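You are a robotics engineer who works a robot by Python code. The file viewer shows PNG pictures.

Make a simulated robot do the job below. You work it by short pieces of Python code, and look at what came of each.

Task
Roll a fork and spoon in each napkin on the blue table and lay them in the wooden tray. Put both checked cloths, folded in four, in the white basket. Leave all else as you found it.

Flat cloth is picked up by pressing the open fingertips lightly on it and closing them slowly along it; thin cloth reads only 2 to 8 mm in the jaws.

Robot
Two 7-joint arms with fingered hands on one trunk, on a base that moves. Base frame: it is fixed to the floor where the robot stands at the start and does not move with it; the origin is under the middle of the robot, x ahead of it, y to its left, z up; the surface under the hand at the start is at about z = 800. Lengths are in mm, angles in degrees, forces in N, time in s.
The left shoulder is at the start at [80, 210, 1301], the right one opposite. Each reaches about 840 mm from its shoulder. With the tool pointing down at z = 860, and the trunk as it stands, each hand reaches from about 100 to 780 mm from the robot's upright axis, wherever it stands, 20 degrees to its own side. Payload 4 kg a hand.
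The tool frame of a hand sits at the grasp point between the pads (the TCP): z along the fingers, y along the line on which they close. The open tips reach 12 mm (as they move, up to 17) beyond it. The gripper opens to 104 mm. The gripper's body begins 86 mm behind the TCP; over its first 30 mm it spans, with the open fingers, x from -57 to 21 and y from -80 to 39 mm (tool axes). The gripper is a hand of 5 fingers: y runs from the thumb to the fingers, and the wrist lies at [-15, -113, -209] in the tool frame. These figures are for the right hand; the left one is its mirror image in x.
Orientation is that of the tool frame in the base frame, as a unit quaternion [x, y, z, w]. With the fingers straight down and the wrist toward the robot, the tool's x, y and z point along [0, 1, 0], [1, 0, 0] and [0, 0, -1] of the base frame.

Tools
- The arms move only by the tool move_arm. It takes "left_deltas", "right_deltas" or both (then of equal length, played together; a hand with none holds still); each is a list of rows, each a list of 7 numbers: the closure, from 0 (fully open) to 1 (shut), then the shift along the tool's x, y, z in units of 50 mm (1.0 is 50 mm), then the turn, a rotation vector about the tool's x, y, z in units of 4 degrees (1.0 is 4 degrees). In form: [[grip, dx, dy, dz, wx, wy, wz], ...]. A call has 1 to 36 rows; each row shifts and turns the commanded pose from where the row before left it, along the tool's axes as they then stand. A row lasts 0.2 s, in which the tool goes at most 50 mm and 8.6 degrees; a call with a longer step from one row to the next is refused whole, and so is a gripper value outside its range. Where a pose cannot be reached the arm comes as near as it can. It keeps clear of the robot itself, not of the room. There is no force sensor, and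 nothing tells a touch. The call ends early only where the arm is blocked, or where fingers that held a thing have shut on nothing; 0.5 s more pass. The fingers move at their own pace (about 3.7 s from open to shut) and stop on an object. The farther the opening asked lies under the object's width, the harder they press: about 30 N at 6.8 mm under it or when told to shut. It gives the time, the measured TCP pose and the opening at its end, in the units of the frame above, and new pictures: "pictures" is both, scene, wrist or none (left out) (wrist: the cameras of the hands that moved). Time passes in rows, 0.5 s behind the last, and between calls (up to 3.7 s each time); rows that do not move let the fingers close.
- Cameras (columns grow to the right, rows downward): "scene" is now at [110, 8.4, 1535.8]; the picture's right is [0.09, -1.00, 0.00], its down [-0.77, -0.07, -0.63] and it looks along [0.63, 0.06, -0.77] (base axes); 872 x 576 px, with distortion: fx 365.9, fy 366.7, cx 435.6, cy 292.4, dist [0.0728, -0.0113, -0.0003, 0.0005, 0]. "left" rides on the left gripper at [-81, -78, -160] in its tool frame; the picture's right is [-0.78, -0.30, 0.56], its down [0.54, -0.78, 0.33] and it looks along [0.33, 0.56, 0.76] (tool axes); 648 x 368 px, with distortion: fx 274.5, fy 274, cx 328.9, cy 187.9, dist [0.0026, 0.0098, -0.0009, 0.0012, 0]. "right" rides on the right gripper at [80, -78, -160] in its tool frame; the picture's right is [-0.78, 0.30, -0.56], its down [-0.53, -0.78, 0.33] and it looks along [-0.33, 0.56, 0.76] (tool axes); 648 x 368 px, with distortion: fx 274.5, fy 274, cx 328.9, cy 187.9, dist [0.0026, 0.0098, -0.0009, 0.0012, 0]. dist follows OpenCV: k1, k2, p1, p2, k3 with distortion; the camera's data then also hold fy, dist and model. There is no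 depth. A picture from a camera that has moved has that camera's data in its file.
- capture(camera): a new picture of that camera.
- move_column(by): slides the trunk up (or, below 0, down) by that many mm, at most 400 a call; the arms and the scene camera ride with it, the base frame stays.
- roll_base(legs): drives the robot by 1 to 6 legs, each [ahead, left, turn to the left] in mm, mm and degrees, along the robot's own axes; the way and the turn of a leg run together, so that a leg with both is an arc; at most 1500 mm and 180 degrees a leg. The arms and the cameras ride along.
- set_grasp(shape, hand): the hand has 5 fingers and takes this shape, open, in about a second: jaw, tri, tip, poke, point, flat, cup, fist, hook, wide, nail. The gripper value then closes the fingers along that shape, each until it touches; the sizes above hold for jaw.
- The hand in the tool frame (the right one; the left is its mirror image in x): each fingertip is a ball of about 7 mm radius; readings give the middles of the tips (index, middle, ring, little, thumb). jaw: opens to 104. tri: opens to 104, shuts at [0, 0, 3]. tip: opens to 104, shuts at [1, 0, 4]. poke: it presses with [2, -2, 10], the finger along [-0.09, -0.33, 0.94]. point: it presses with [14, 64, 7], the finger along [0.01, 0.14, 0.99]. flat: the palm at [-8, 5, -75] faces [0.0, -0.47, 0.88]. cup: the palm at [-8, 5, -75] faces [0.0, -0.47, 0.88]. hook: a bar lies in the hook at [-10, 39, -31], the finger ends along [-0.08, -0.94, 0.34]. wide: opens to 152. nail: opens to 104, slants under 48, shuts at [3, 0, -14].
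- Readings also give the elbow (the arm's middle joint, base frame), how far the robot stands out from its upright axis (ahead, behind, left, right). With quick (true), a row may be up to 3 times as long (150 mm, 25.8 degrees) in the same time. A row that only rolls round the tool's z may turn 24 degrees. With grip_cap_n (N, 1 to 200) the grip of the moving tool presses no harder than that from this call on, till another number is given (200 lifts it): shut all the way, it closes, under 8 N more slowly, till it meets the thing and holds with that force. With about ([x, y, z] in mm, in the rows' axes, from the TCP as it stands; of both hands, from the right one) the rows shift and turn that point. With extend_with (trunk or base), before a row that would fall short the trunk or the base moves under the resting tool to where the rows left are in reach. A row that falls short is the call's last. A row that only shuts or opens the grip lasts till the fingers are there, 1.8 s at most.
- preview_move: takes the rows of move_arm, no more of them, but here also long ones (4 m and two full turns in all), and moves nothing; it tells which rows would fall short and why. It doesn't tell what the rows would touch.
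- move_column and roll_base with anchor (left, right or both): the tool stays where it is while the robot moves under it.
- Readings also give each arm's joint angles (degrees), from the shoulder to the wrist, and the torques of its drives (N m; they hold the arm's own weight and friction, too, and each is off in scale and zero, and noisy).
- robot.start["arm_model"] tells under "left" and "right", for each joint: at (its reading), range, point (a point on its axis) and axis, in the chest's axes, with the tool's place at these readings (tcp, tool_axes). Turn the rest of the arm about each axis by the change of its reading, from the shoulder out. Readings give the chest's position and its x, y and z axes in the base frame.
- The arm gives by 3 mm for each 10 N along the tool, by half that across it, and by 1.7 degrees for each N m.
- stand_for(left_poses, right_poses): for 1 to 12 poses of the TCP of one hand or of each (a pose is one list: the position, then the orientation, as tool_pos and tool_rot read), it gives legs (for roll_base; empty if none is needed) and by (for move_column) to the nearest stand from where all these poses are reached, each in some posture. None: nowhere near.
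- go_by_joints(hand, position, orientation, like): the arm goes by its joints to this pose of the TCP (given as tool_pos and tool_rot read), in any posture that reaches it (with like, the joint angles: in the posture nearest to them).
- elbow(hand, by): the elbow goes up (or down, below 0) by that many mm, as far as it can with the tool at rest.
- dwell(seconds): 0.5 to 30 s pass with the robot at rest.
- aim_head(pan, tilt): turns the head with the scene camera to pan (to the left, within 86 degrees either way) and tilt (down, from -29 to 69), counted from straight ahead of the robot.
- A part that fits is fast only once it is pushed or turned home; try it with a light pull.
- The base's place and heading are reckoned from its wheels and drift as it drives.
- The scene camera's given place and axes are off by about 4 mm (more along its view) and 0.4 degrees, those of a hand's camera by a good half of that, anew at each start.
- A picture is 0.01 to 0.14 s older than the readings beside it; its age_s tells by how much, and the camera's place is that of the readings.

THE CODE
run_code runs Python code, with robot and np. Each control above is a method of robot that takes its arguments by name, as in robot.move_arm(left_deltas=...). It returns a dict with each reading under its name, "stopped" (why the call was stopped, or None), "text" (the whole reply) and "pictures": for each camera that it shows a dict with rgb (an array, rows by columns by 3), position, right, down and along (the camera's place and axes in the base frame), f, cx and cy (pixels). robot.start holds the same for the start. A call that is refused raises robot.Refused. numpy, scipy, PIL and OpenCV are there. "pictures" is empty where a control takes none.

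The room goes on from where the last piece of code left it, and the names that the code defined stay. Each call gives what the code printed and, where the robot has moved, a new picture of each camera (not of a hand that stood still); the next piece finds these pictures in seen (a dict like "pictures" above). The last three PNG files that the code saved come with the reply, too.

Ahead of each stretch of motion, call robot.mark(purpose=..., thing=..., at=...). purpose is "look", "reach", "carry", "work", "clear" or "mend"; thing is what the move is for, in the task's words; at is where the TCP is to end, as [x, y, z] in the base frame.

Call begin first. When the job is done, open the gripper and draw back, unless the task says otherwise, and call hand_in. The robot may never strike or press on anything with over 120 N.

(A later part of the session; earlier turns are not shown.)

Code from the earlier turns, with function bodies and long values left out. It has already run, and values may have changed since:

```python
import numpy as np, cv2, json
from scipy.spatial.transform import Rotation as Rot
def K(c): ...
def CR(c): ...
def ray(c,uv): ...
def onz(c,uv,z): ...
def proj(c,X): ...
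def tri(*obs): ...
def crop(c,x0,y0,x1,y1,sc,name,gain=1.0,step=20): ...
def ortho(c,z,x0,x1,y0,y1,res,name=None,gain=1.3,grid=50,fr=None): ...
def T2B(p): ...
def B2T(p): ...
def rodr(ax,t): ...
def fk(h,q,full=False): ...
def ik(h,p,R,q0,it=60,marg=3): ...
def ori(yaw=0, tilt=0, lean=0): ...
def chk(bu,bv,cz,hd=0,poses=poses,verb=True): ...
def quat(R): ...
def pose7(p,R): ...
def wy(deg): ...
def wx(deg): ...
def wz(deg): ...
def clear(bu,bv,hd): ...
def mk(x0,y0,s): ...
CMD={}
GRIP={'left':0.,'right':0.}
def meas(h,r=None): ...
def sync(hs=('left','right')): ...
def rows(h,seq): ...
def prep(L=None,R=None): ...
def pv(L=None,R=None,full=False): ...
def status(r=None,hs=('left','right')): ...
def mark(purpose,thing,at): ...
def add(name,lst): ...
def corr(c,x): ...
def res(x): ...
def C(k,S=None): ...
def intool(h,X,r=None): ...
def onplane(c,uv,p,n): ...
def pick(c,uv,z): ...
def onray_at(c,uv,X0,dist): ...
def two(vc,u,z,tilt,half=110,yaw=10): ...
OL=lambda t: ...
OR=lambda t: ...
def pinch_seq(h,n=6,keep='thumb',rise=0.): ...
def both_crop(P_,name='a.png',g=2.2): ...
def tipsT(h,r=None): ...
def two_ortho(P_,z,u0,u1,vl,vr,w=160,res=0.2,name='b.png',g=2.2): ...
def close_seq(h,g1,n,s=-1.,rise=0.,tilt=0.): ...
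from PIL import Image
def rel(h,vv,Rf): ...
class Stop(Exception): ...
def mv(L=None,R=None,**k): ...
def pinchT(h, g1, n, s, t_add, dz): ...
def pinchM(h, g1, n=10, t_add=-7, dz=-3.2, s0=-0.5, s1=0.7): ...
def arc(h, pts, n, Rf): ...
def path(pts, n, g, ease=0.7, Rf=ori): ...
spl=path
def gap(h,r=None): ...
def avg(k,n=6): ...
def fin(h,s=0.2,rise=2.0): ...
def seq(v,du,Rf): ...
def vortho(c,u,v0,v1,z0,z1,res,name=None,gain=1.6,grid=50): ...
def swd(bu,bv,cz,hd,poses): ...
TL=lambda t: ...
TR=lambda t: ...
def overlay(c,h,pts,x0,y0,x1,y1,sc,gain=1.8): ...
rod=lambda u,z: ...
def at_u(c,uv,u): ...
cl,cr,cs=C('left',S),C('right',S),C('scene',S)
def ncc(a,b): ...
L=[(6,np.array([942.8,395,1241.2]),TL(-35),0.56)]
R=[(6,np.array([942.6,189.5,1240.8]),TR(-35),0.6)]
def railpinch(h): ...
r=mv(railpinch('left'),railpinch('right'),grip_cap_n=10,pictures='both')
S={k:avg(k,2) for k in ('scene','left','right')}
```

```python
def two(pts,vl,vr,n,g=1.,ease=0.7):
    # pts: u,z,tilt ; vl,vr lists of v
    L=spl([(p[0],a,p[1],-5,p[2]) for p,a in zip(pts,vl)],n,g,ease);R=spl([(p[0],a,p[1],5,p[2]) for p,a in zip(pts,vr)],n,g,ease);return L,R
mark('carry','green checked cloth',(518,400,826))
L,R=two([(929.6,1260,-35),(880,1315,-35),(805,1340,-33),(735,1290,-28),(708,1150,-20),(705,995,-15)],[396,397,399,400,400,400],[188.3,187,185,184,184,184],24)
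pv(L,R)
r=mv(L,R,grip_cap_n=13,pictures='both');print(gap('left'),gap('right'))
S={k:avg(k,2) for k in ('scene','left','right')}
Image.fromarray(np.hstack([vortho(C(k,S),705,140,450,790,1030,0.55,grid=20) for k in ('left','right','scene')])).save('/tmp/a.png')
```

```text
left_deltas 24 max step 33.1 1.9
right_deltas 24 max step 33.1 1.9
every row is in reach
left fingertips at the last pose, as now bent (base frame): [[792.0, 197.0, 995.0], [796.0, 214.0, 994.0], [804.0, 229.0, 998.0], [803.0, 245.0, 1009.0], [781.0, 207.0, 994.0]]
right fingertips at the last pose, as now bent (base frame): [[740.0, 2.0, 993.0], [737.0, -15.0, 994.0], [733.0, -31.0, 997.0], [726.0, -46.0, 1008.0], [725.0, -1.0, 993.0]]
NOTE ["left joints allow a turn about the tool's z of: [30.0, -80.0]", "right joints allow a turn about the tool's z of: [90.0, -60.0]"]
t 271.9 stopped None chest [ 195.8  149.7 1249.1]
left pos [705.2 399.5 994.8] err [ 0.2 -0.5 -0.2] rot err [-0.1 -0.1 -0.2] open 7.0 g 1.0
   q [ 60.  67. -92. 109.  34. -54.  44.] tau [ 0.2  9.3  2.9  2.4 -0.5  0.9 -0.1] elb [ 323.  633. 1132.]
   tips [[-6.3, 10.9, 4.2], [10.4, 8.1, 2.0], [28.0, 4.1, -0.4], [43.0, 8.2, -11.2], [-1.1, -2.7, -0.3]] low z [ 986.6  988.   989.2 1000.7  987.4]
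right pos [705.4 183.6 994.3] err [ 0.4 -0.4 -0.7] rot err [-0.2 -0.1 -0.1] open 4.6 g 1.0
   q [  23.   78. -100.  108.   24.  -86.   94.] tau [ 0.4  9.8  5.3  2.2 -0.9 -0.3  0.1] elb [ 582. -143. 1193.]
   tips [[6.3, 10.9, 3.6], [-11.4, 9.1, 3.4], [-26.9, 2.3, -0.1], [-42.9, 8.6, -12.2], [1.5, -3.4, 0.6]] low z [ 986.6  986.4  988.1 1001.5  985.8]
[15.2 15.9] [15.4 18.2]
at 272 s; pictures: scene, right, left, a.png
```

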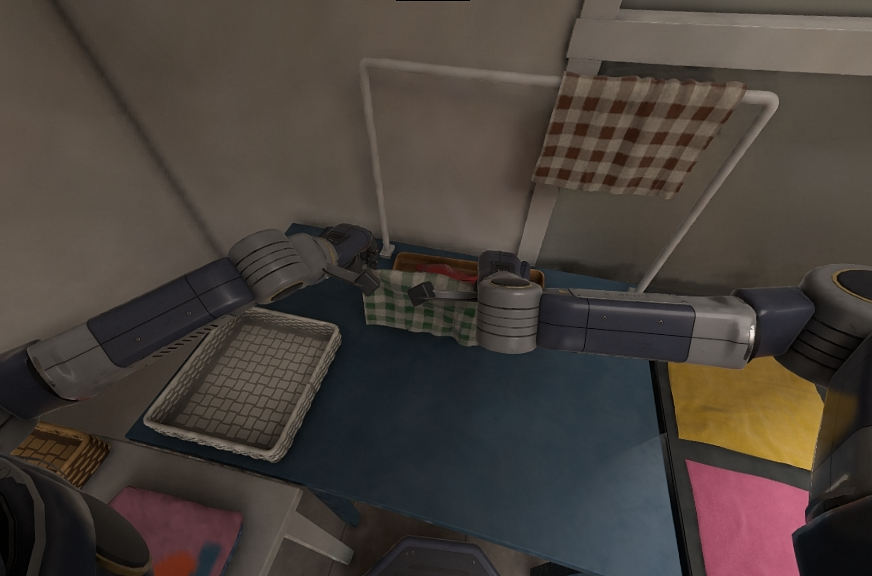

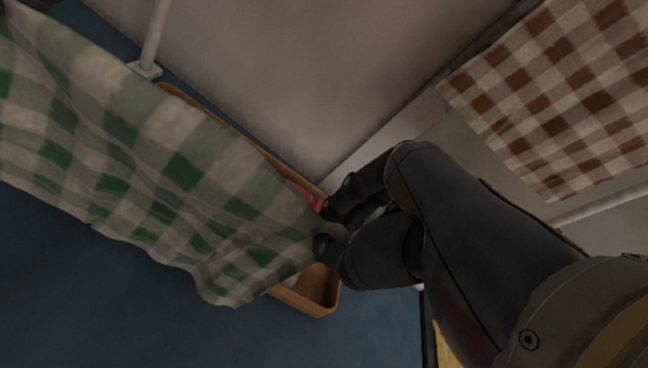

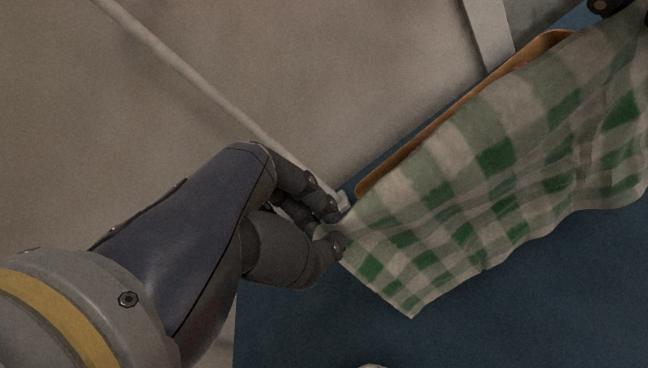

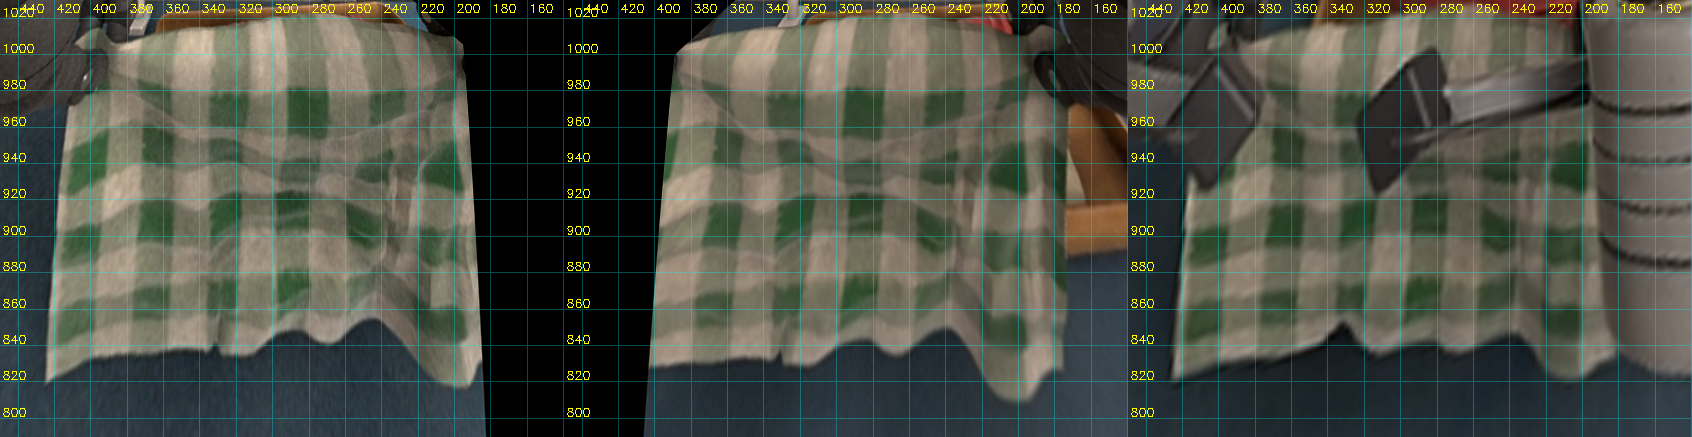

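```python
L,R=two([(705,995,-15),(694,961,-17),(654,925,-22),(600,878,-28),(550,841,-33),(518,827,-35)],[400]*6,[184]*6,17,ease=0.5)
pv(L,R)
mark('work','green checked cloth: first fold',(518,400,827))
r=mv(L,R,pictures='both');print(gap('left'),gap('right'))
S={k:avg(k,2) for k in ('scene','left','right')}
Image.fromarray(np.hstack([ortho(C(k,S),804,470,720,140,450,0.55,None,gain=1.8,grid=20,fr=T2B) for k in ('left','right','scene')])).save('/tmp/a.png')
```

```text
left_deltas 17 max step 19.0 1.8
right_deltas 17 max step 19.0 1.8
every row is in reach
left fingertips at the last pose, as now bent (base frame): [[612.0, 245.0, 830.0], [614.0, 262.0, 830.0], [615.0, 280.0, 830.0], [617.0, 295.0, 841.0], [601.0, 255.0, 825.0]]
right fingertips at the last pose, as now bent (base frame): [[560.0, 49.0, 829.0], [555.0, 33.0, 829.0], [546.0, 18.0, 828.0], [541.0, 3.0, 841.0], [547.0, 47.0, 824.0]]
NOTE ["left joints allow a turn about the tool's z of: [0.0, -70.0]", "right joints allow a turn about the tool's z of: [50.0, -30.0]"]
t 278.0 stopped None chest [ 194.3  148.7 1249.9]
left pos [518.3 400.  826.6] err [ 0.3 -0.  -0.4] rot err [0.3 0.1 0.3] open 7.0 g 1.0
   q [  68.  -39.  -10.  106.   73.  -65. -107.] tau [-0.3 -1.5 -1.8  6.3  1.  -0.1  0. ] elb [ 190.  171. 1028.]
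   tips [[-6.3, 10.9, 4.2], [10.4, 8.1, 2.0], [28.0, 4.1, -0.4], [43.0, 8.2, -11.2], [-1.1, -2.7, -0.3]] low z [822.4 822.6 822.4 833.7 818.3]
right pos [518.4 183.3 826.3] err [ 0.4 -0.7 -0.7] rot err [ 0.1 -0.1  0. ] open 4.6 g 1.0
   q [  14.   35. -135.   96.  -36. -111.  119.] tau [ 0.5  4.6  2.2  4.9 -0.8 -0.9 -0. ] elb [ 483.  -80. 1012.]
   tips [[6.3, 10.9, 3.6], [-11.4, 9.1, 3.4], [-26.9, 2.3, -0.1], [-42.9, 8.6, -12.2], [1.5, -3.4, 0.6]] low z [822.6 821.7 820.7 834.1 816.9]
[15.2 15.9] [15.4 18.2]
at 278 s; pictures: scene, right, left, a.png
```

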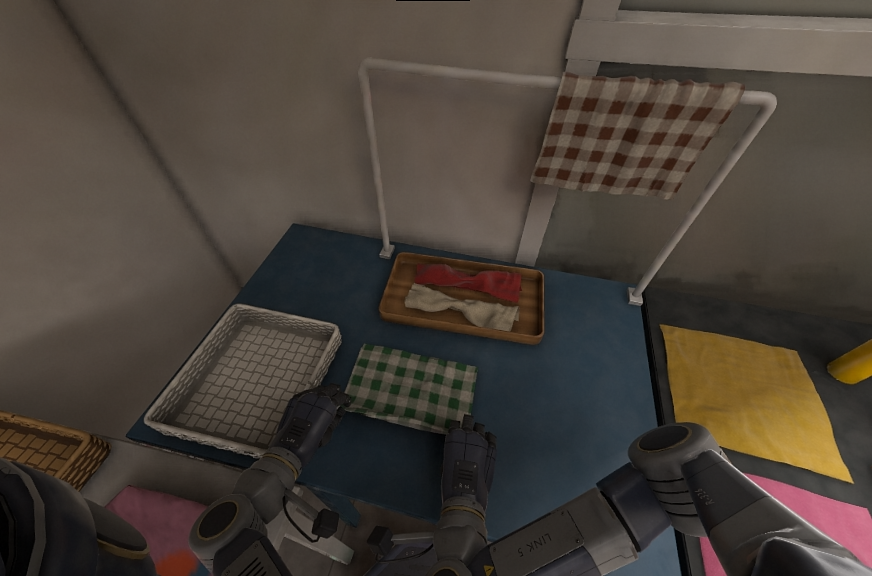

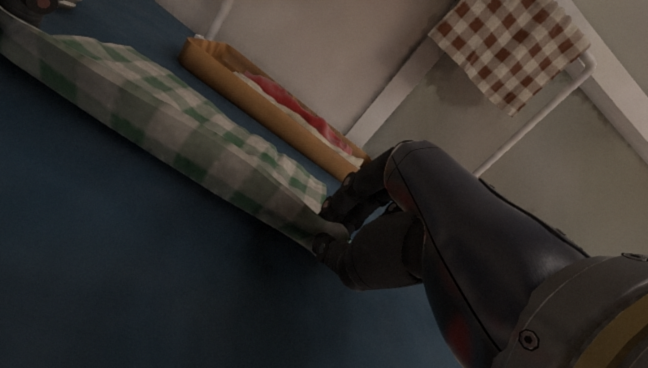

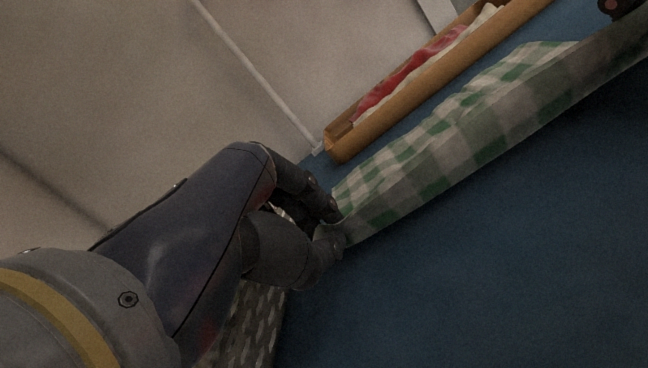

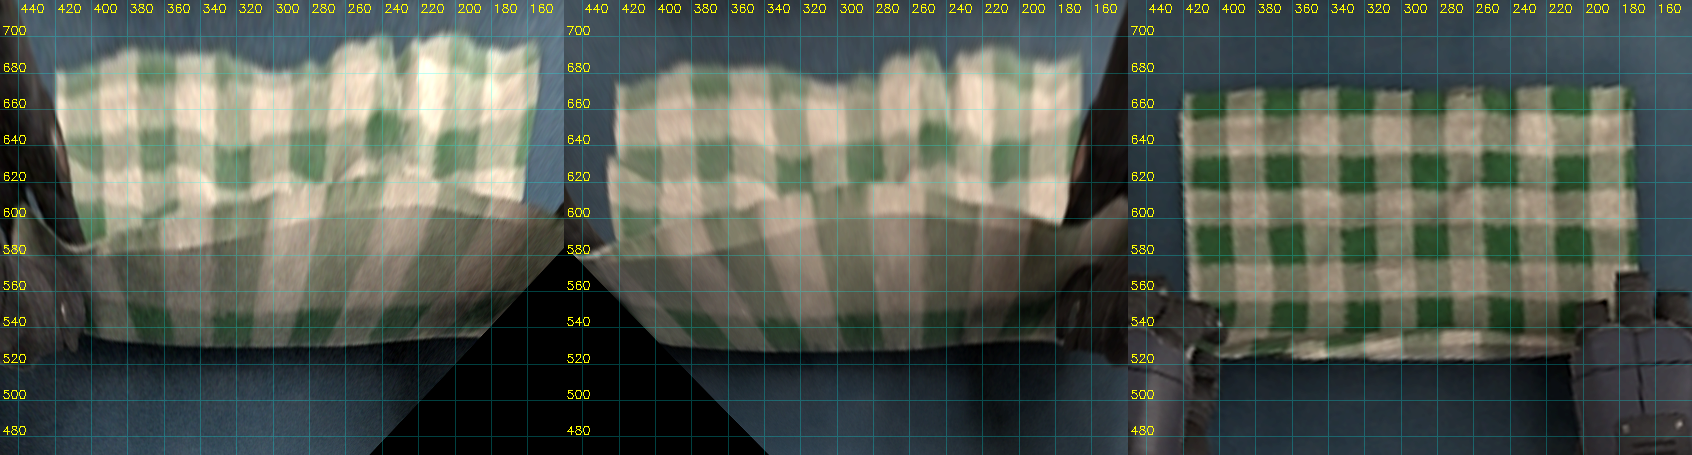

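```python
def relf(v,Rf): return [(3,np.array([516,v,826.]),Rf(-22),0.72),(4,np.array([480,v,820.]),Rf(-8),0.7),(3,np.array([478,v,870.]),Rf(-4),0.6)]
L=relf(400,TL);R=relf(184,TR)
pv(L,R)
L2=L+[(6,np.array([570,385,900.]),ori(-55,0),0.4),(6,np.array([645,296,850.]),ori(-90,-1),0.3)]
R2=R+[(6,np.array([490,205,885.]),ori(55,0),0.4),(6,np.array([528,296,850.]),ori(90,-1),0.3)]
pv(L2,R2)
print(chk(195,150,1250,8,[('left','r',(645,296,850),ori(-90,-1)),('right','r',(528,296,850),ori(90,-1)),('left','r',(478,400,870),TL(-4))]))
```

```text
left_deltas 10 max step 24.1 5.4
right_deltas 10 max step 24.1 5.4
every row is in reach
left fingertips at the last pose, as now bent (base frame): [[573.0, 255.0, 866.0], [576.0, 273.0, 868.0], [578.0, 290.0, 871.0], [586.0, 303.0, 882.0], [561.0, 265.0, 869.0]]
right fingertips at the last pose, as now bent (base frame): [[522.0, 59.0, 866.0], [517.0, 43.0, 867.0], [508.0, 28.0, 869.0], [509.0, 12.0, 881.0], [507.0, 57.0, 868.0]]
left_deltas 22 max step 29.0 11.1
right_deltas 22 max step 24.4 11.1
every row is in reach
left fingertips at the last pose, as now bent (base frame): [[691.0, 113.0, 846.0], [708.0, 111.0, 848.0], [726.0, 111.0, 851.0], [739.0, 103.0, 862.0], [700.0, 125.0, 849.0]]
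right fingertips at the last pose, as now bent (base frame): [[583.0, 163.0, 845.0], [599.0, 157.0, 846.0], [613.0, 147.0, 849.0], [630.0, 147.0, 861.0], [585.0, 148.0, 848.0]]
left r 0 [ 38.  52. -81.  72.  88. -72. -73.] sw 462 elb [ 393.  551. 1065.]
right r 0 [ 22.  45. -92.  93.  53. -54. -13.] sw 384 elb [ 503. -119. 1039.]
left r 0 [ 79. -41. -32. 130.  18. -78. -71.] sw 218 elb [ 220.  158. 1036.]
[np.float64(0.012972226319594998), np.float64(0.013521109604771304), np.float64(0.22019099795683295)]
at 278 s; pictures: scene
```

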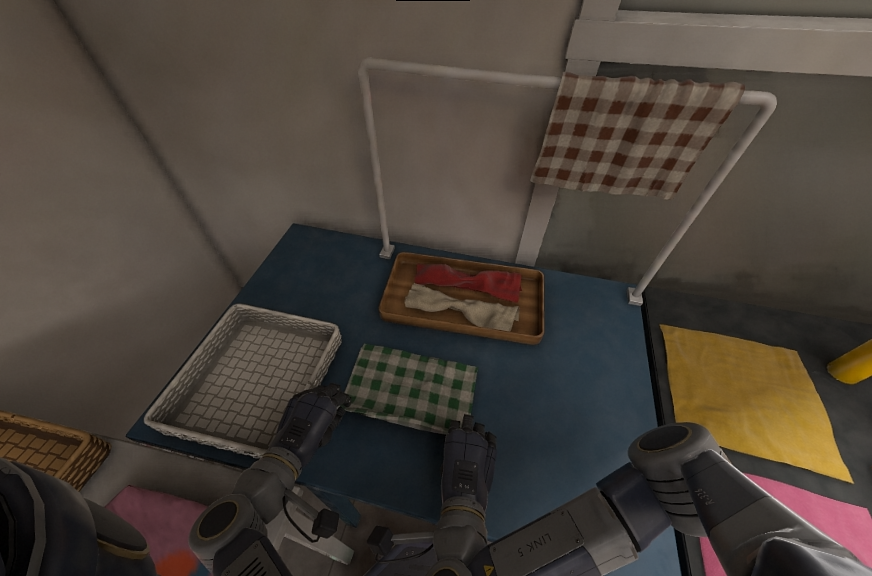

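```python
mark('clear','green checked cloth',(478,400,870))
r=mv(L,R,pictures='both')
S={k:avg(k,3) for k in ('scene','left','right')}
Image.fromarray(np.hstack([ortho(C(k,S),804,460,720,140,450,0.55,None,gain=1.8,grid=20,fr=T2B) for k in ('left','right','scene')])).save('/tmp/a.png')
Image.fromarray(np.vstack([crop(S['left'],250,0,648,300,2.6,None,1.8),crop(S['right'],0,0,398,300,2.6,None,1.8)])).save('/tmp/b.png')
```

```text
NOTE ["left joints allow a turn about the tool's z of: [60.0, -40.0]", "right joints allow a turn about the tool's z of: [10.0, -110.0]"]
t 281.2 stopped None chest [ 194.2  148.5 1250.1]
left pos [478.1 400.6 869.5] err [ 0.1  0.6 -0.5] rot err [ 0.  -0.1  0.1] open 41.0 g 0.6
   q [ 73. -39. -30. 130.  19. -76. -67.] tau [-0.8 -2.7 -1.8  5.8  0.9  0.3 -0.1] elb [ 201.  169. 1028.]
   tips [[-5.5, 27.7, 3.7], [10.6, 28.2, 4.8], [27.0, 27.6, 0.0], [43.5, 30.2, -12.4], [-0.7, -29.1, 3.3]] low z [860.8 859.7 864.5 877.1 857.1]
right pos [478.4 183.5 868.7] err [ 0.4 -0.5 -1.3] rot err [-0.1 -0.1  0.1] open 41.3 g 0.6
   q [  22.   37. -117.  117.   -8. -108.  100.] tau [ 0.4  4.1  2.8  4.9 -0.7 -0.3  0.1] elb [ 480. -108. 1016.]
   tips [[6.3, 28.4, 4.3], [-9.9, 28.0, 4.2], [-28.1, 28.7, 0.1], [-43.1, 30.6, -11.9], [-0.5, -29.3, 3.3]] low z [859.4 859.5 863.7 875.9 856.3]
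at 281 s; pictures: scene, right, left, a.png, b.png
```

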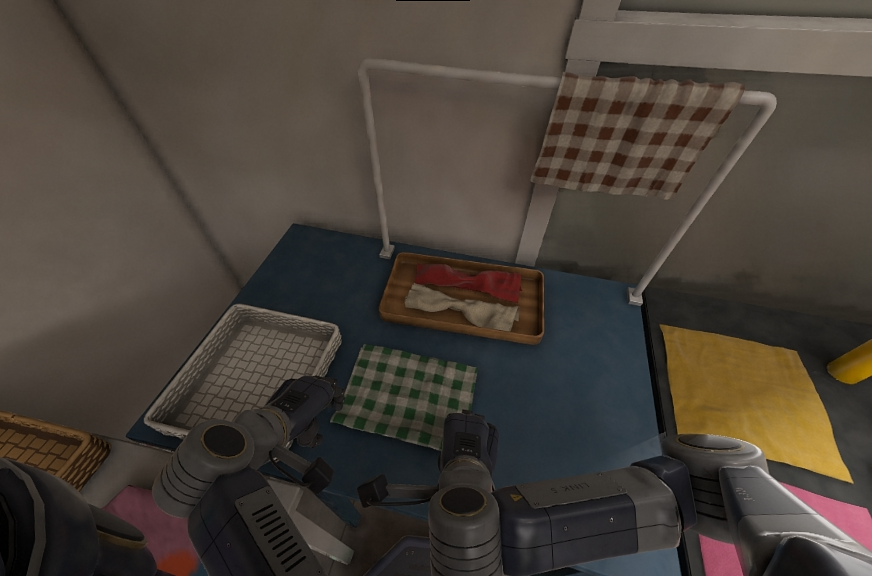

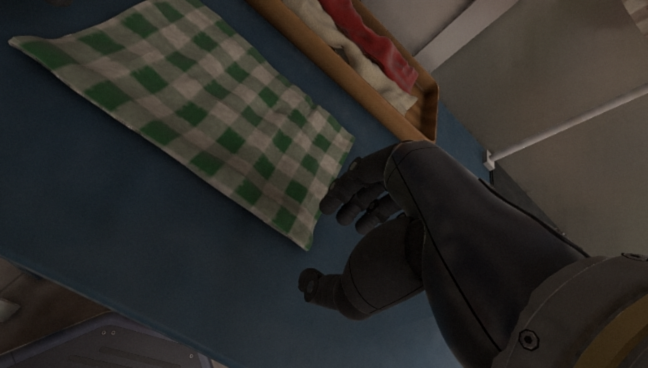

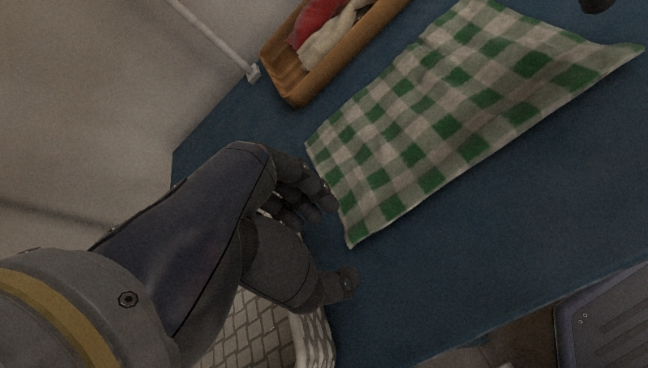

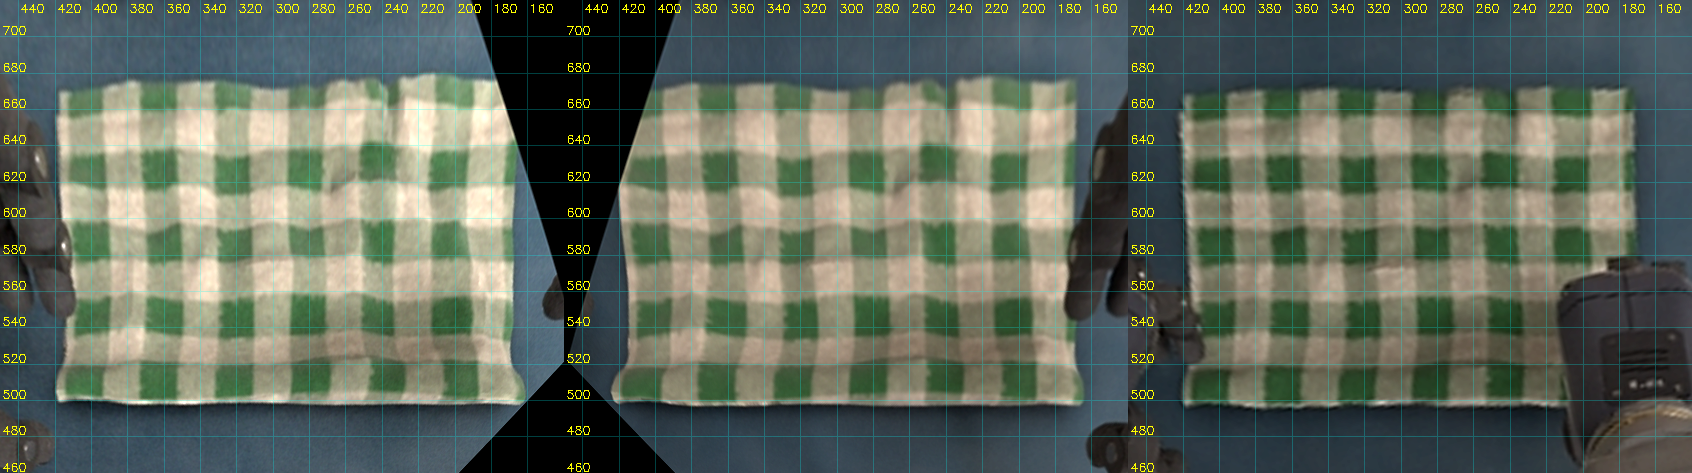

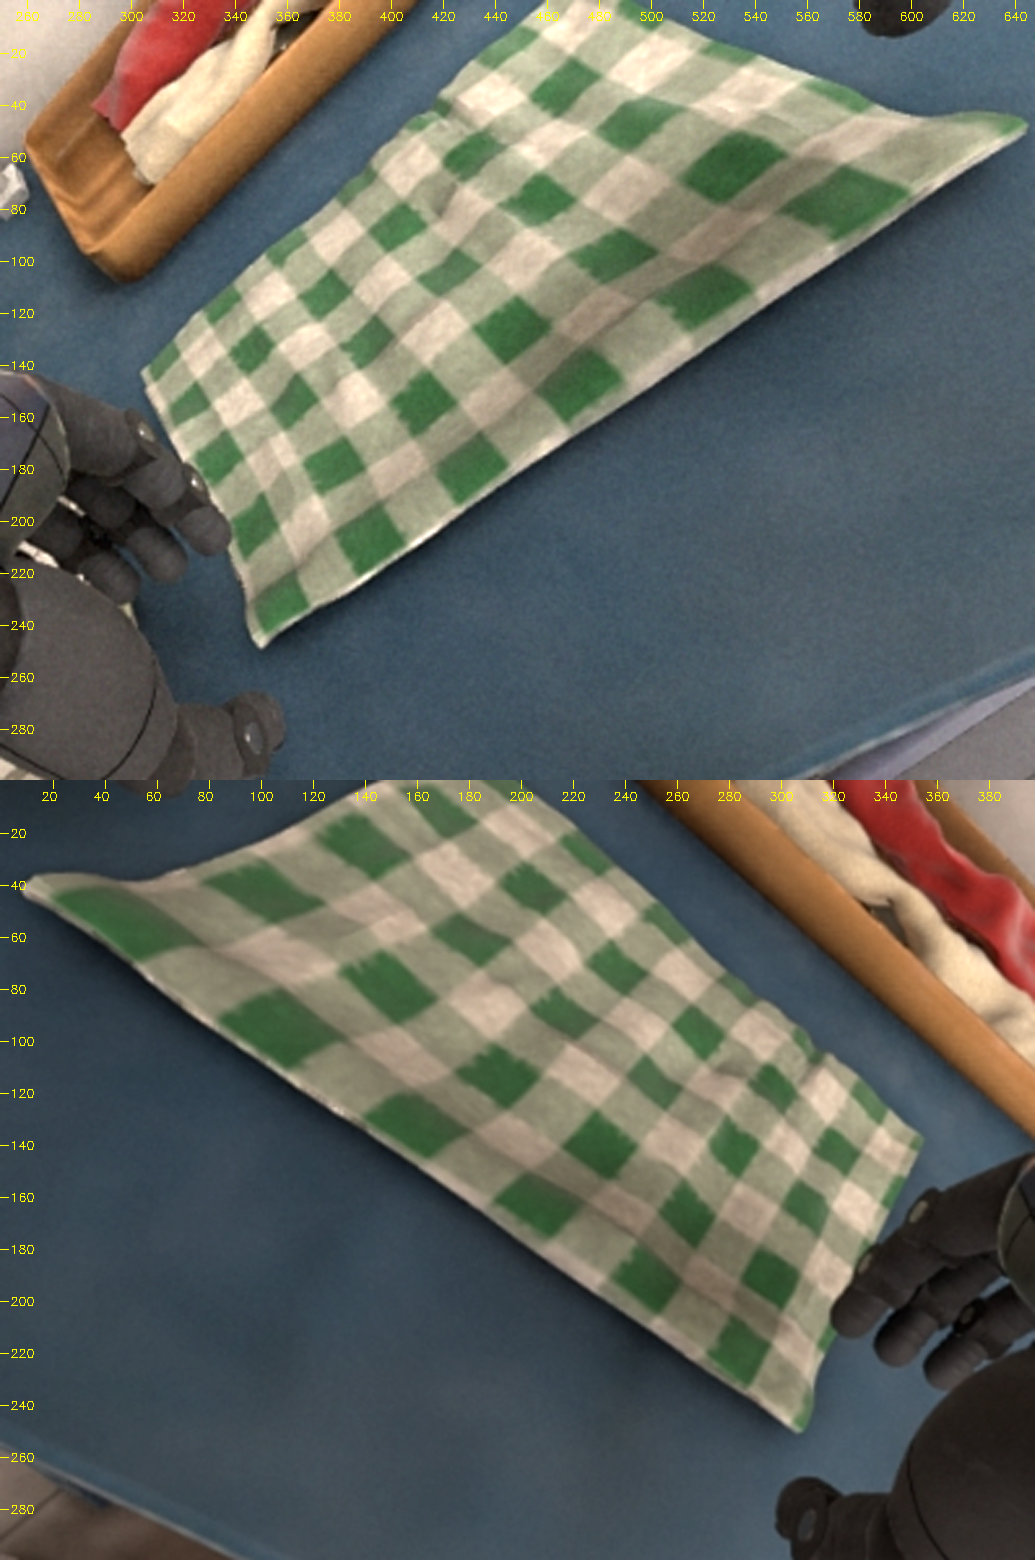

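```python
L=[(7,np.array([565,385,895.]),ori(-48,-2),0.4),(7,np.array([645,295.5,842.]),ori(-90,-1),0.4)]
R=[(7,np.array([488,205,885.]),ori(48,-2),0.4),(7,np.array([521,295.5,842.]),ori(90,-1),0.4)]
pv(L,R)
L2=L+[(1,np.array([645,295.5,810.]),ori(-90,-1),1),(2,np.array([645,295.5,960.]),ori(-90,-1),1),(4,np.array([604,640,960.]),ori(-90,10),1),(2,np.array([604,545,835.]),ori(-90,25),1)]
R2=R+[(1,np.array([521,295.5,810.]),ori(90,-1),1),(2,np.array([521,295.5,960.]),ori(90,-10),1),(4,np.array([480,640,960.]),ori(90,-25),1),(2,np.array([480,545,835.]),ori(90,-25),1)]
pv(L2,R2)
```

```text
left_deltas 14 max step 25.6 8.2
right_deltas 14 max step 21.3 8.2
every row is in reach
left fingertips at the last pose, as now bent (base frame): [[687.0, 96.0, 838.0], [703.0, 92.0, 838.0], [718.0, 88.0, 842.0], [733.0, 82.0, 854.0], [707.0, 149.0, 838.0]]
right fingertips at the last pose, as now bent (base frame): [[581.0, 181.0, 838.0], [598.0, 176.0, 838.0], [614.0, 172.0, 842.0], [629.0, 170.0, 854.0], [572.0, 124.0, 838.0]]
left_deltas 23 max step 119.3 8.6
right_deltas 23 max step 119.3 8.2
every row is in reach
left fingertips at the last pose, as now bent (base frame): [[711.0, 352.0, 819.0], [728.0, 347.0, 819.0], [743.0, 342.0, 823.0], [757.0, 331.0, 833.0], [730.0, 400.0, 844.0]]
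right fingertips at the last pose, as now bent (base frame): [[605.0, 431.0, 843.0], [621.0, 427.0, 843.0], [637.0, 421.0, 846.0], [651.0, 414.0, 858.0], [598.0, 379.0, 819.0]]
at 281 s; pictures: scene
```

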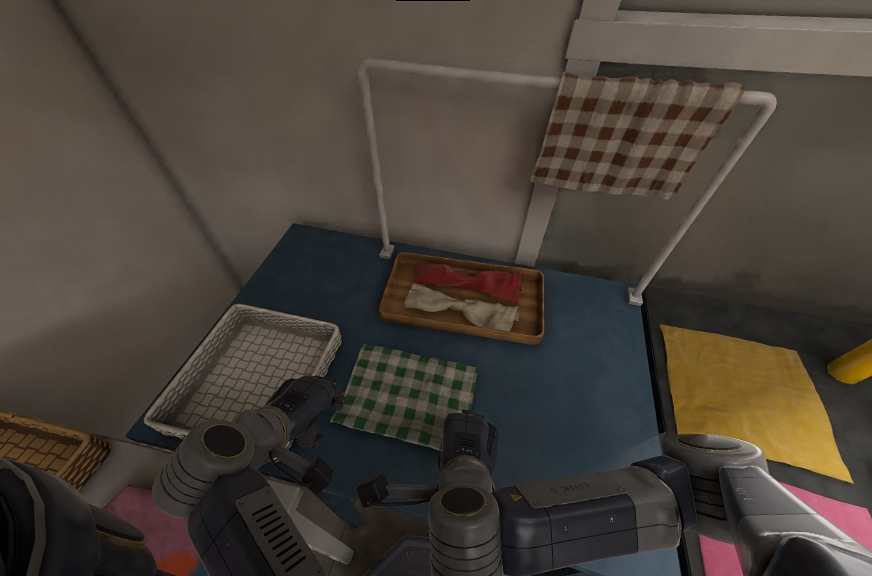

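```python
mark('reach','green checked cloth: second fold',(645,295.5,810))
r=mv(L,R,grip_cap_n=10,pictures='both')
S={k:avg(k,2) for k in ('scene','left','right')}
ims=[]
for k in ('left','right'):
    im=ortho(C(k,S),804,470,720,150,440,0.38,None,gain=1.8,grid=20,fr=T2B)
    for h in ('left','right'):
        for t in tipsT(h): cv2.circle(im,(int((440-t[1])/.38),int((720-t[0])/.38)),4,(255,0,0),-1)
    ims.append(im)
Image.fromarray(np.hstack(ims)).save('/tmp/a.png')
```

```text
NOTE ["left joints allow a turn about the tool's z of: [110.0, -100.0]", "right joints allow a turn about the tool's z of: [150.0, -10.0]"]
t 285.3 stopped None chest [ 195.9  149.5 1249.7]
left pos [645.4 296.6 841. ] err [ 0.4  1.1 -1. ] rot err [0.2 0.  0.2] open 61.8 g 0.4
   q [ 31.  40. -58.  72.  69. -84. -76.] tau [-0.5  9.1  1.3  5.1  0.8  0.2 -0.1] elb [ 371.  497. 1012.]
   tips [[-6.0, 37.5, 4.2], [10.7, 39.0, 3.2], [27.8, 39.2, 0.2], [42.9, 40.1, -11.8], [0.3, -38.5, 2.7]] low z [830.3 831.3 834.3 846.4 830.8]
right pos [522.2 295.4 841.7] err [ 1.2 -0.1 -0.3] rot err [0.  0.2 0.1] open 61.0 g 0.4
   q [   4.   86. -131.   94.   50.  -14.   41.] tau [ 0.5 10.1  4.9  1.7  0.1  0.6  0. ] elb [ 603.  -42. 1244.]
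   tips [[5.3, 37.3, 4.0], [-11.4, 37.9, 3.5], [-27.9, 38.9, -0.3], [-42.1, 40.9, -11.6], [0.1, -38.6, 3.2]] low z [831.4 831.8 835.6 846.8 830.8]
at 285 s; pictures: scene, right, left, a.png
```

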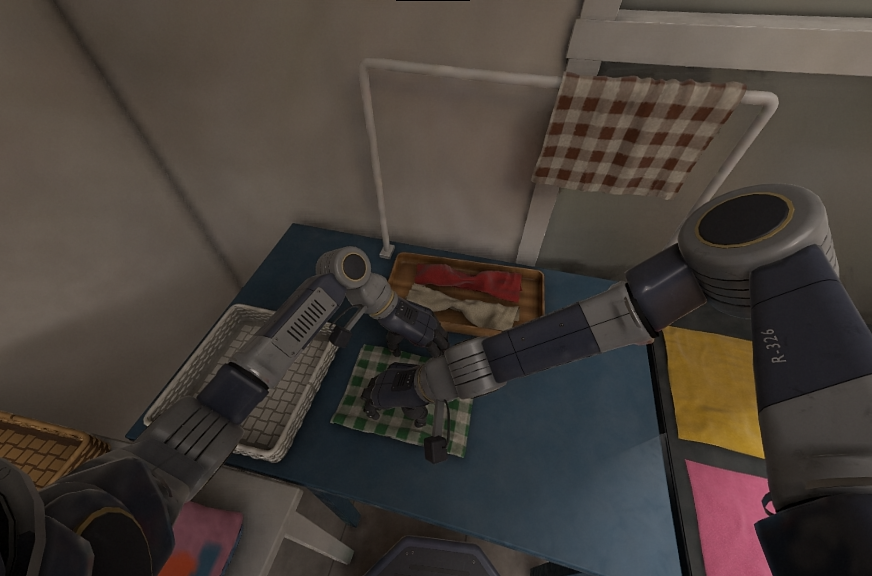

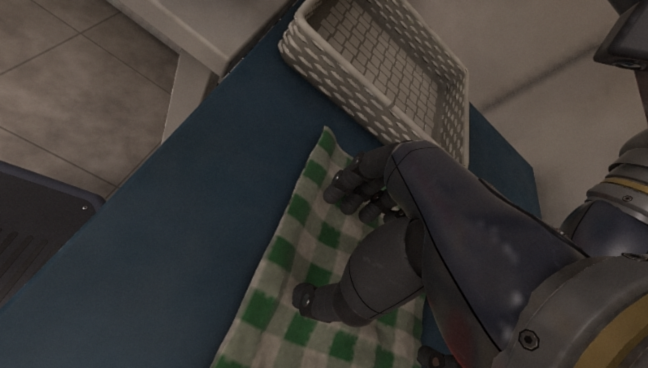

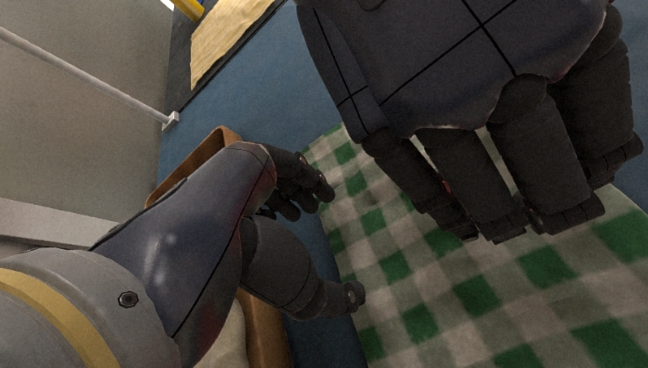

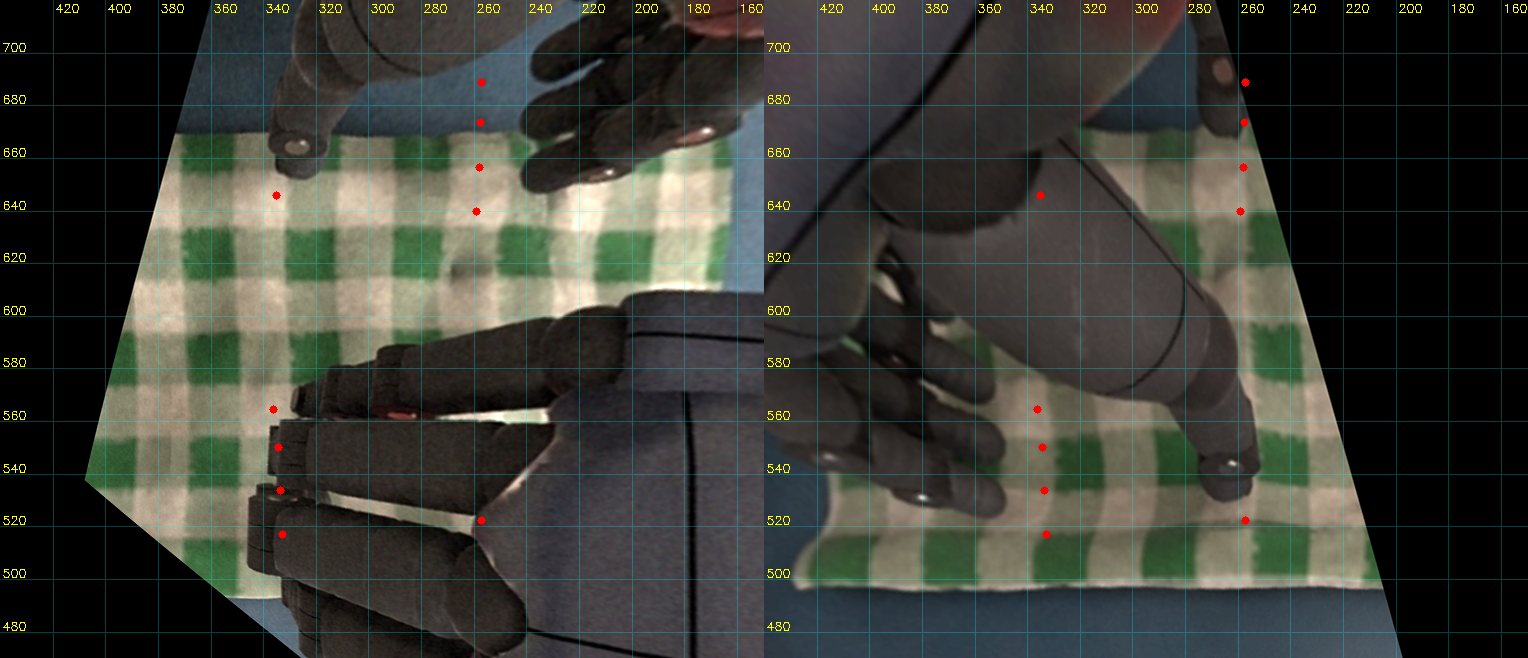

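```python
Rx=lambda d: Rot.from_euler('x',d,degrees=True).as_matrix()
def pinchG(h,g1,n,t_add,dz,s=-0.15):
    p,Rm=CMD[h];g0=GRIP[h];w=104*(g1-g0);y=Rm[:,1].copy();y[2]=0;y/=np.linalg.norm(y)
    return [(p+y*s*w/2*i/n+[0,0,dz*min(1,i/n/0.35)],Rm@Rx(t_add*i/n),g0+(g1-g0)*i/n) for i in range(1,n+1)]
r=mv([(4,np.array([644,295,810.3]),ori(-90,-1),0.4)],[(4,np.array([521,295.5,810.3]),ori(90,-1),0.4)],grip_cap_n=10)
mark('work','green checked cloth: second fold',(644,297,812))
r=mv(pinchG('left',0.78,12,-3,-1.3),pinchG('right',0.78,12,-3,-1.3),grip_cap_n=10,pictures='both');r1=r
S={k:avg(k,2) for k in ('scene','left','right')}
Image.fromarray(np.hstack([crop(S['left'],230,90,520,368,3,None,2.0),crop(S['right'],160,90,450,368,3,None,2.0)])).save('/tmp/a.png')
crop(S['scene'],310,310,520,480,6,'/tmp/b.png',2.0);
```

```text
NOTE ["left joints allow a turn about the tool's z of: [110.0, -100.0]", "right joints allow a turn about the tool's z of: [150.0, -10.0]"]
t 286.6 stopped None chest [ 193.9  148.9 1250.1]
left pos [644.4 295.7 813.5] err [0.4 0.7 3.2] rot err [ 0.3 -0.3  0.2] open 62.1 g 0.4
   q [ 30.  38. -59.  68.  68. -81. -80.] tau [-0.8  7.2  0.2  2.7 -0.1  0.2 -0.2] elb [ 368.  491. 1007.]
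   tips [[-6.0, 37.5, 4.2], [10.7, 39.0, 3.2], [27.8, 39.2, 0.2], [42.9, 40.1, -11.8], [1.3, -39.5, 2.6]] low z [802.7 803.8 806.9 819.  803.5]
right pos [521.2 295.3 812.8] err [ 0.2 -0.2  2.5] rot err [-0.1  0.1  0.1] open 61.0 g 0.4
   q [   4.   81. -132.   90.   47.  -14.   40.] tau [-0.3  8.3  2.2  2.   0.1 -0.   0.1] elb [ 601.  -42. 1215.]
   tips [[5.3, 37.3, 4.0], [-11.4, 37.9, 3.5], [-27.9, 38.9, -0.3], [-42.1, 40.9, -11.6], [-1.9, -40.0, 2.8]] low z [802.4 802.9 806.7 818.  802.4]
NOTE ["left joints allow a turn about the tool's z of: [110.0, -120.0]", "right joints allow a turn about the tool's z of: [160.0, -20.0]"]
t 289.5 stopped None chest [ 194.8  148.6 1249.8]
left pos [644.6 296.9 811. ] err [ 0.6 -1.   2. ] rot err [-0.2 -0.1 -0.1] open 24.3 g 0.78
   q [ 31.  37. -57.  66.  71. -82. -83.] tau [ 0.1  7.5  0.3  3.  -0.1  0.  -0.2] elb [ 365.  490. 1004.]
   tips [[-5.7, 14.8, 2.3], [11.4, 17.5, 1.8], [27.2, 15.6, -0.1], [42.0, 17.6, -12.1], [-1.4, -7.3, -0.2]] low z [802.8 803.5 805.3 817.4 803.7]
right pos [522.  292.  810.9] err [ 1.  -0.5  1.9] rot err [ 0.2  0.2 -0.3] open 20.5 g 0.78
   q [  10.   76. -129.   90.   41.  -13.   38.] tau [ 0.5  8.5  2.9  2.1  0.1 -0.1  0. ] elb [ 596.  -70. 1192.]
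   tips [[5.5, 15.0, 3.9], [-10.9, 16.8, 3.7], [-28.4, 14.9, 0.1], [-43.1, 17.7, -11.9], [1.2, -6.7, 0.1]] low z [801.1 801.4 804.8 816.9 803.3]
at 289 s; pictures: scene, right, left, a.png, b.png
```

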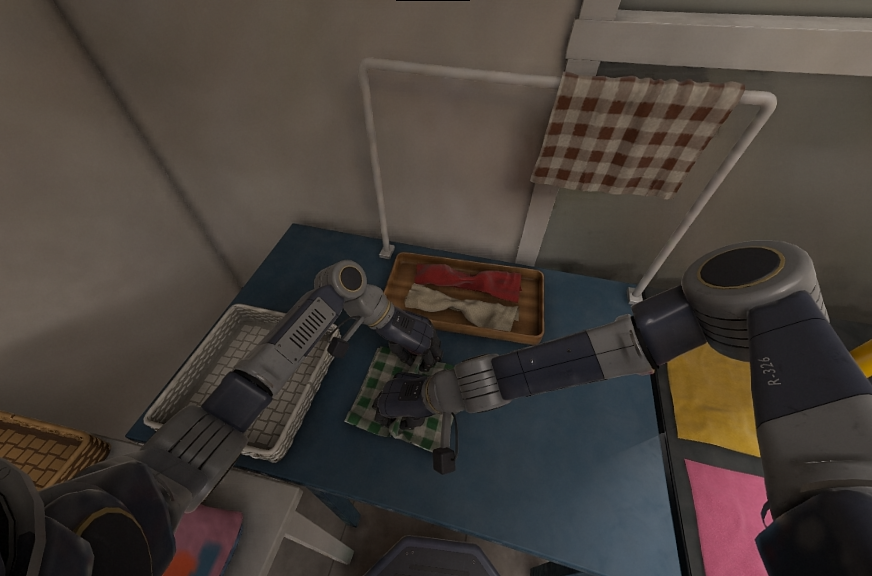

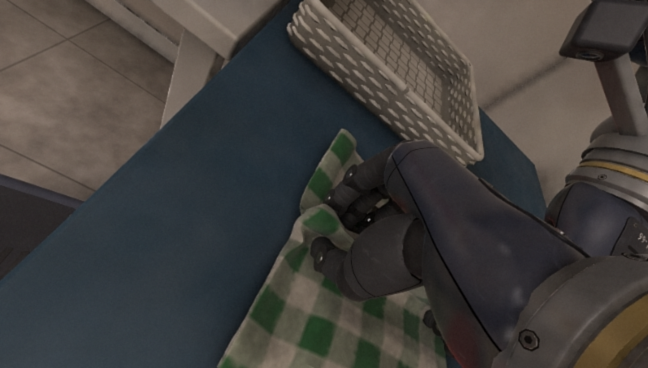

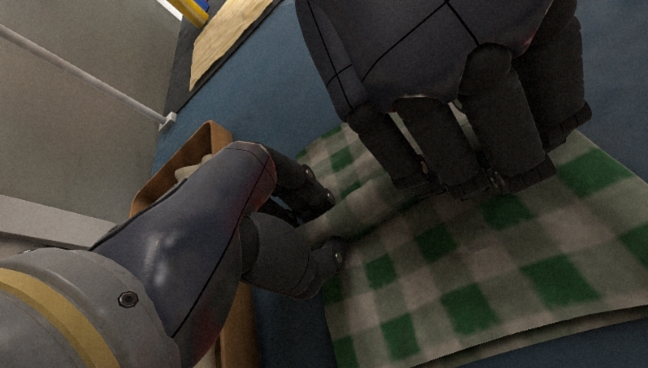

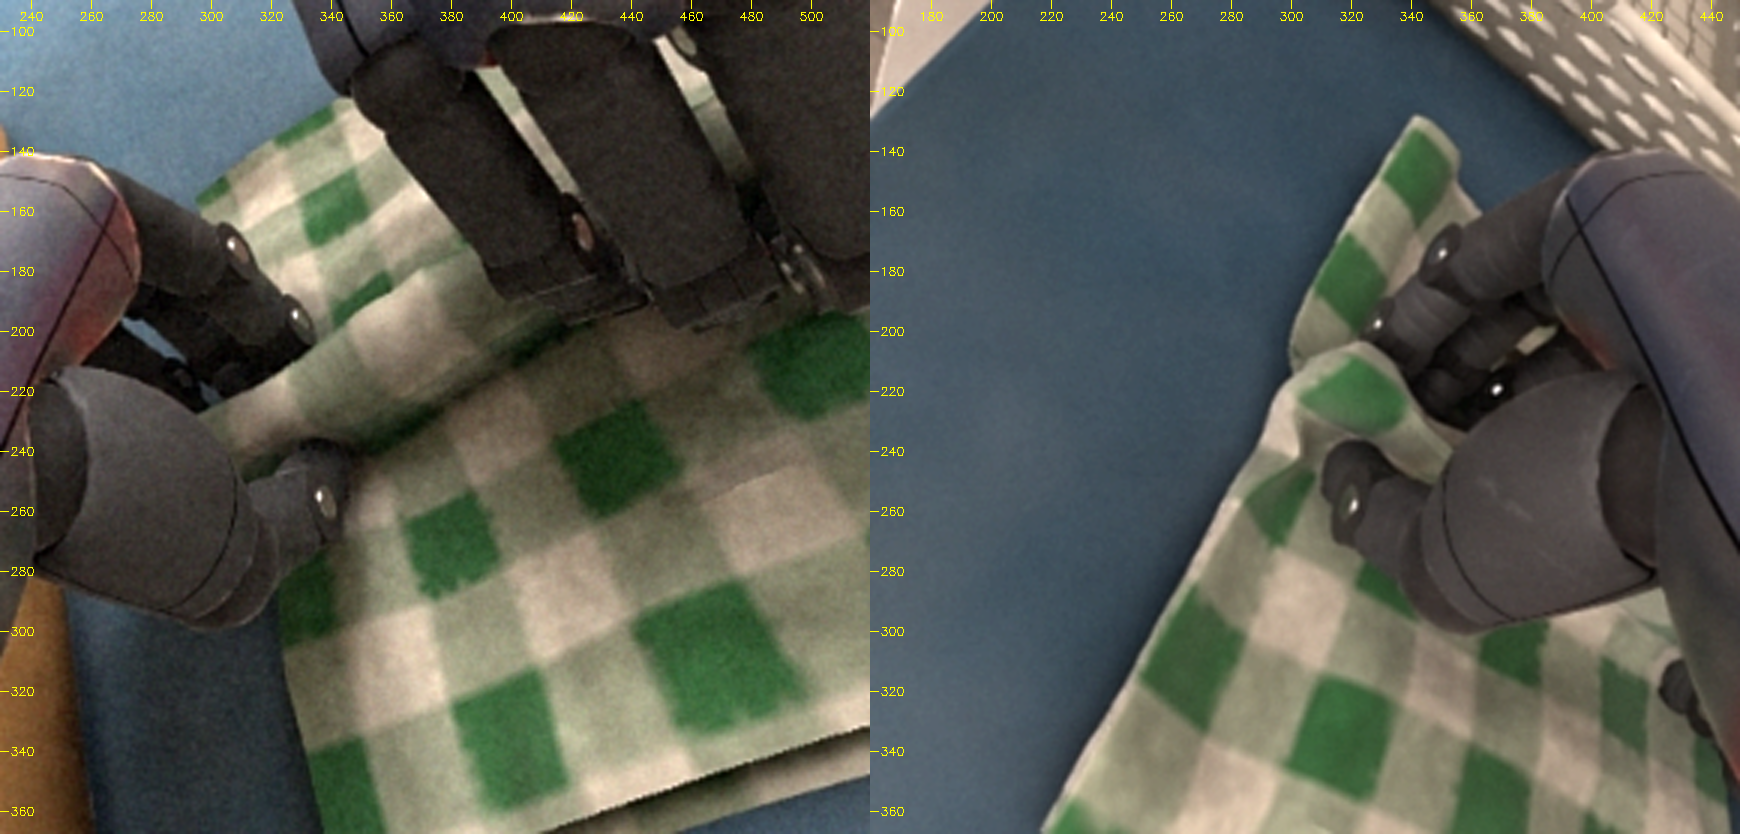

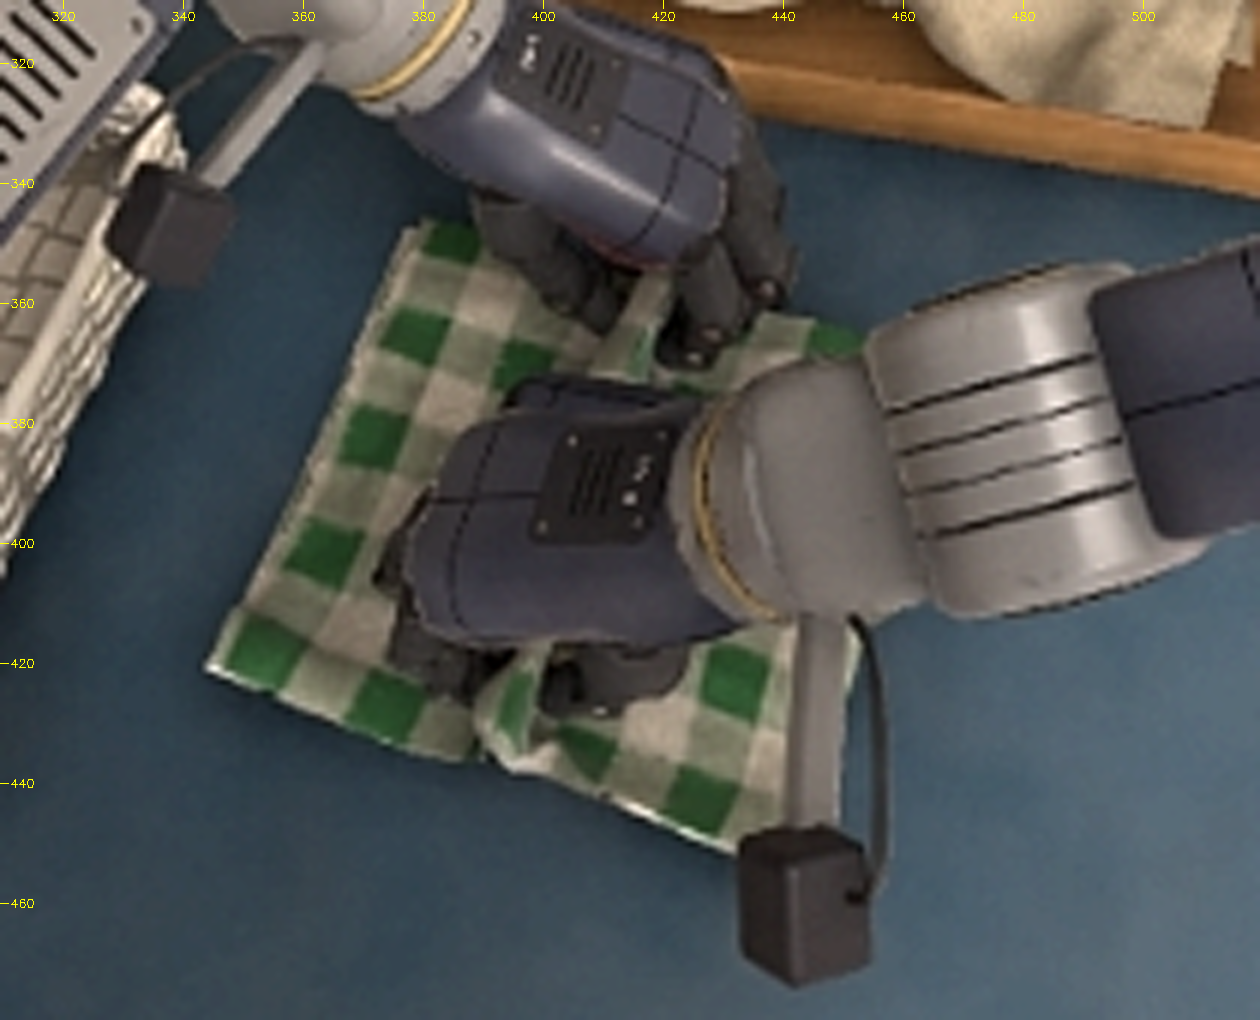

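```python
status()
S={k:avg(k,2) for k in ('scene','left','right')}
from PIL import Image
Image.fromarray(S['scene']['rgb'].astype(np.uint8)).save('s0.png')
both_crop(S,'b0.png',1.2)
```

```text
t 289.5 stopped None chest [ 194.8  148.6 1249.8]
left pos [644.6 296.9 811. ] err [ 0.6 -1.   2. ] rot err [-0.2 -0.1 -0.1] open 24.3 g 0.78
   q [ 31.  37. -57.  66.  71. -82. -83.] tau [ 0.1  7.5  0.3  3.  -0.1  0.  -0.2] elb [ 365.  490. 1004.]
   tips [[-5.7, 14.8, 2.3], [11.4, 17.5, 1.8], [27.2, 15.6, -0.1], [42.0, 17.6, -12.1], [-1.4, -7.3, -0.2]] low z [802.8 803.5 805.3 817.4 803.7]
right pos [522.  292.  810.9] err [ 1.  -0.5  1.9] rot err [ 0.2  0.2 -0.3] open 20.5 g 0.78
   q [  10.   76. -129.   90.   41.  -13.   38.] tau [ 0.5  8.5  2.9  2.1  0.1 -0.1  0. ] elb [ 596.  -70. 1192.]
   tips [[5.5, 15.0, 3.9], [-10.9, 16.8, 3.7], [-28.4, 14.9, 0.1], [-43.1, 17.7, -11.9], [1.2, -6.7, 0.1]] low z [801.1 801.4 804.8 816.9 803.3]
at 289 s; pictures: s0.png, b0.png
```

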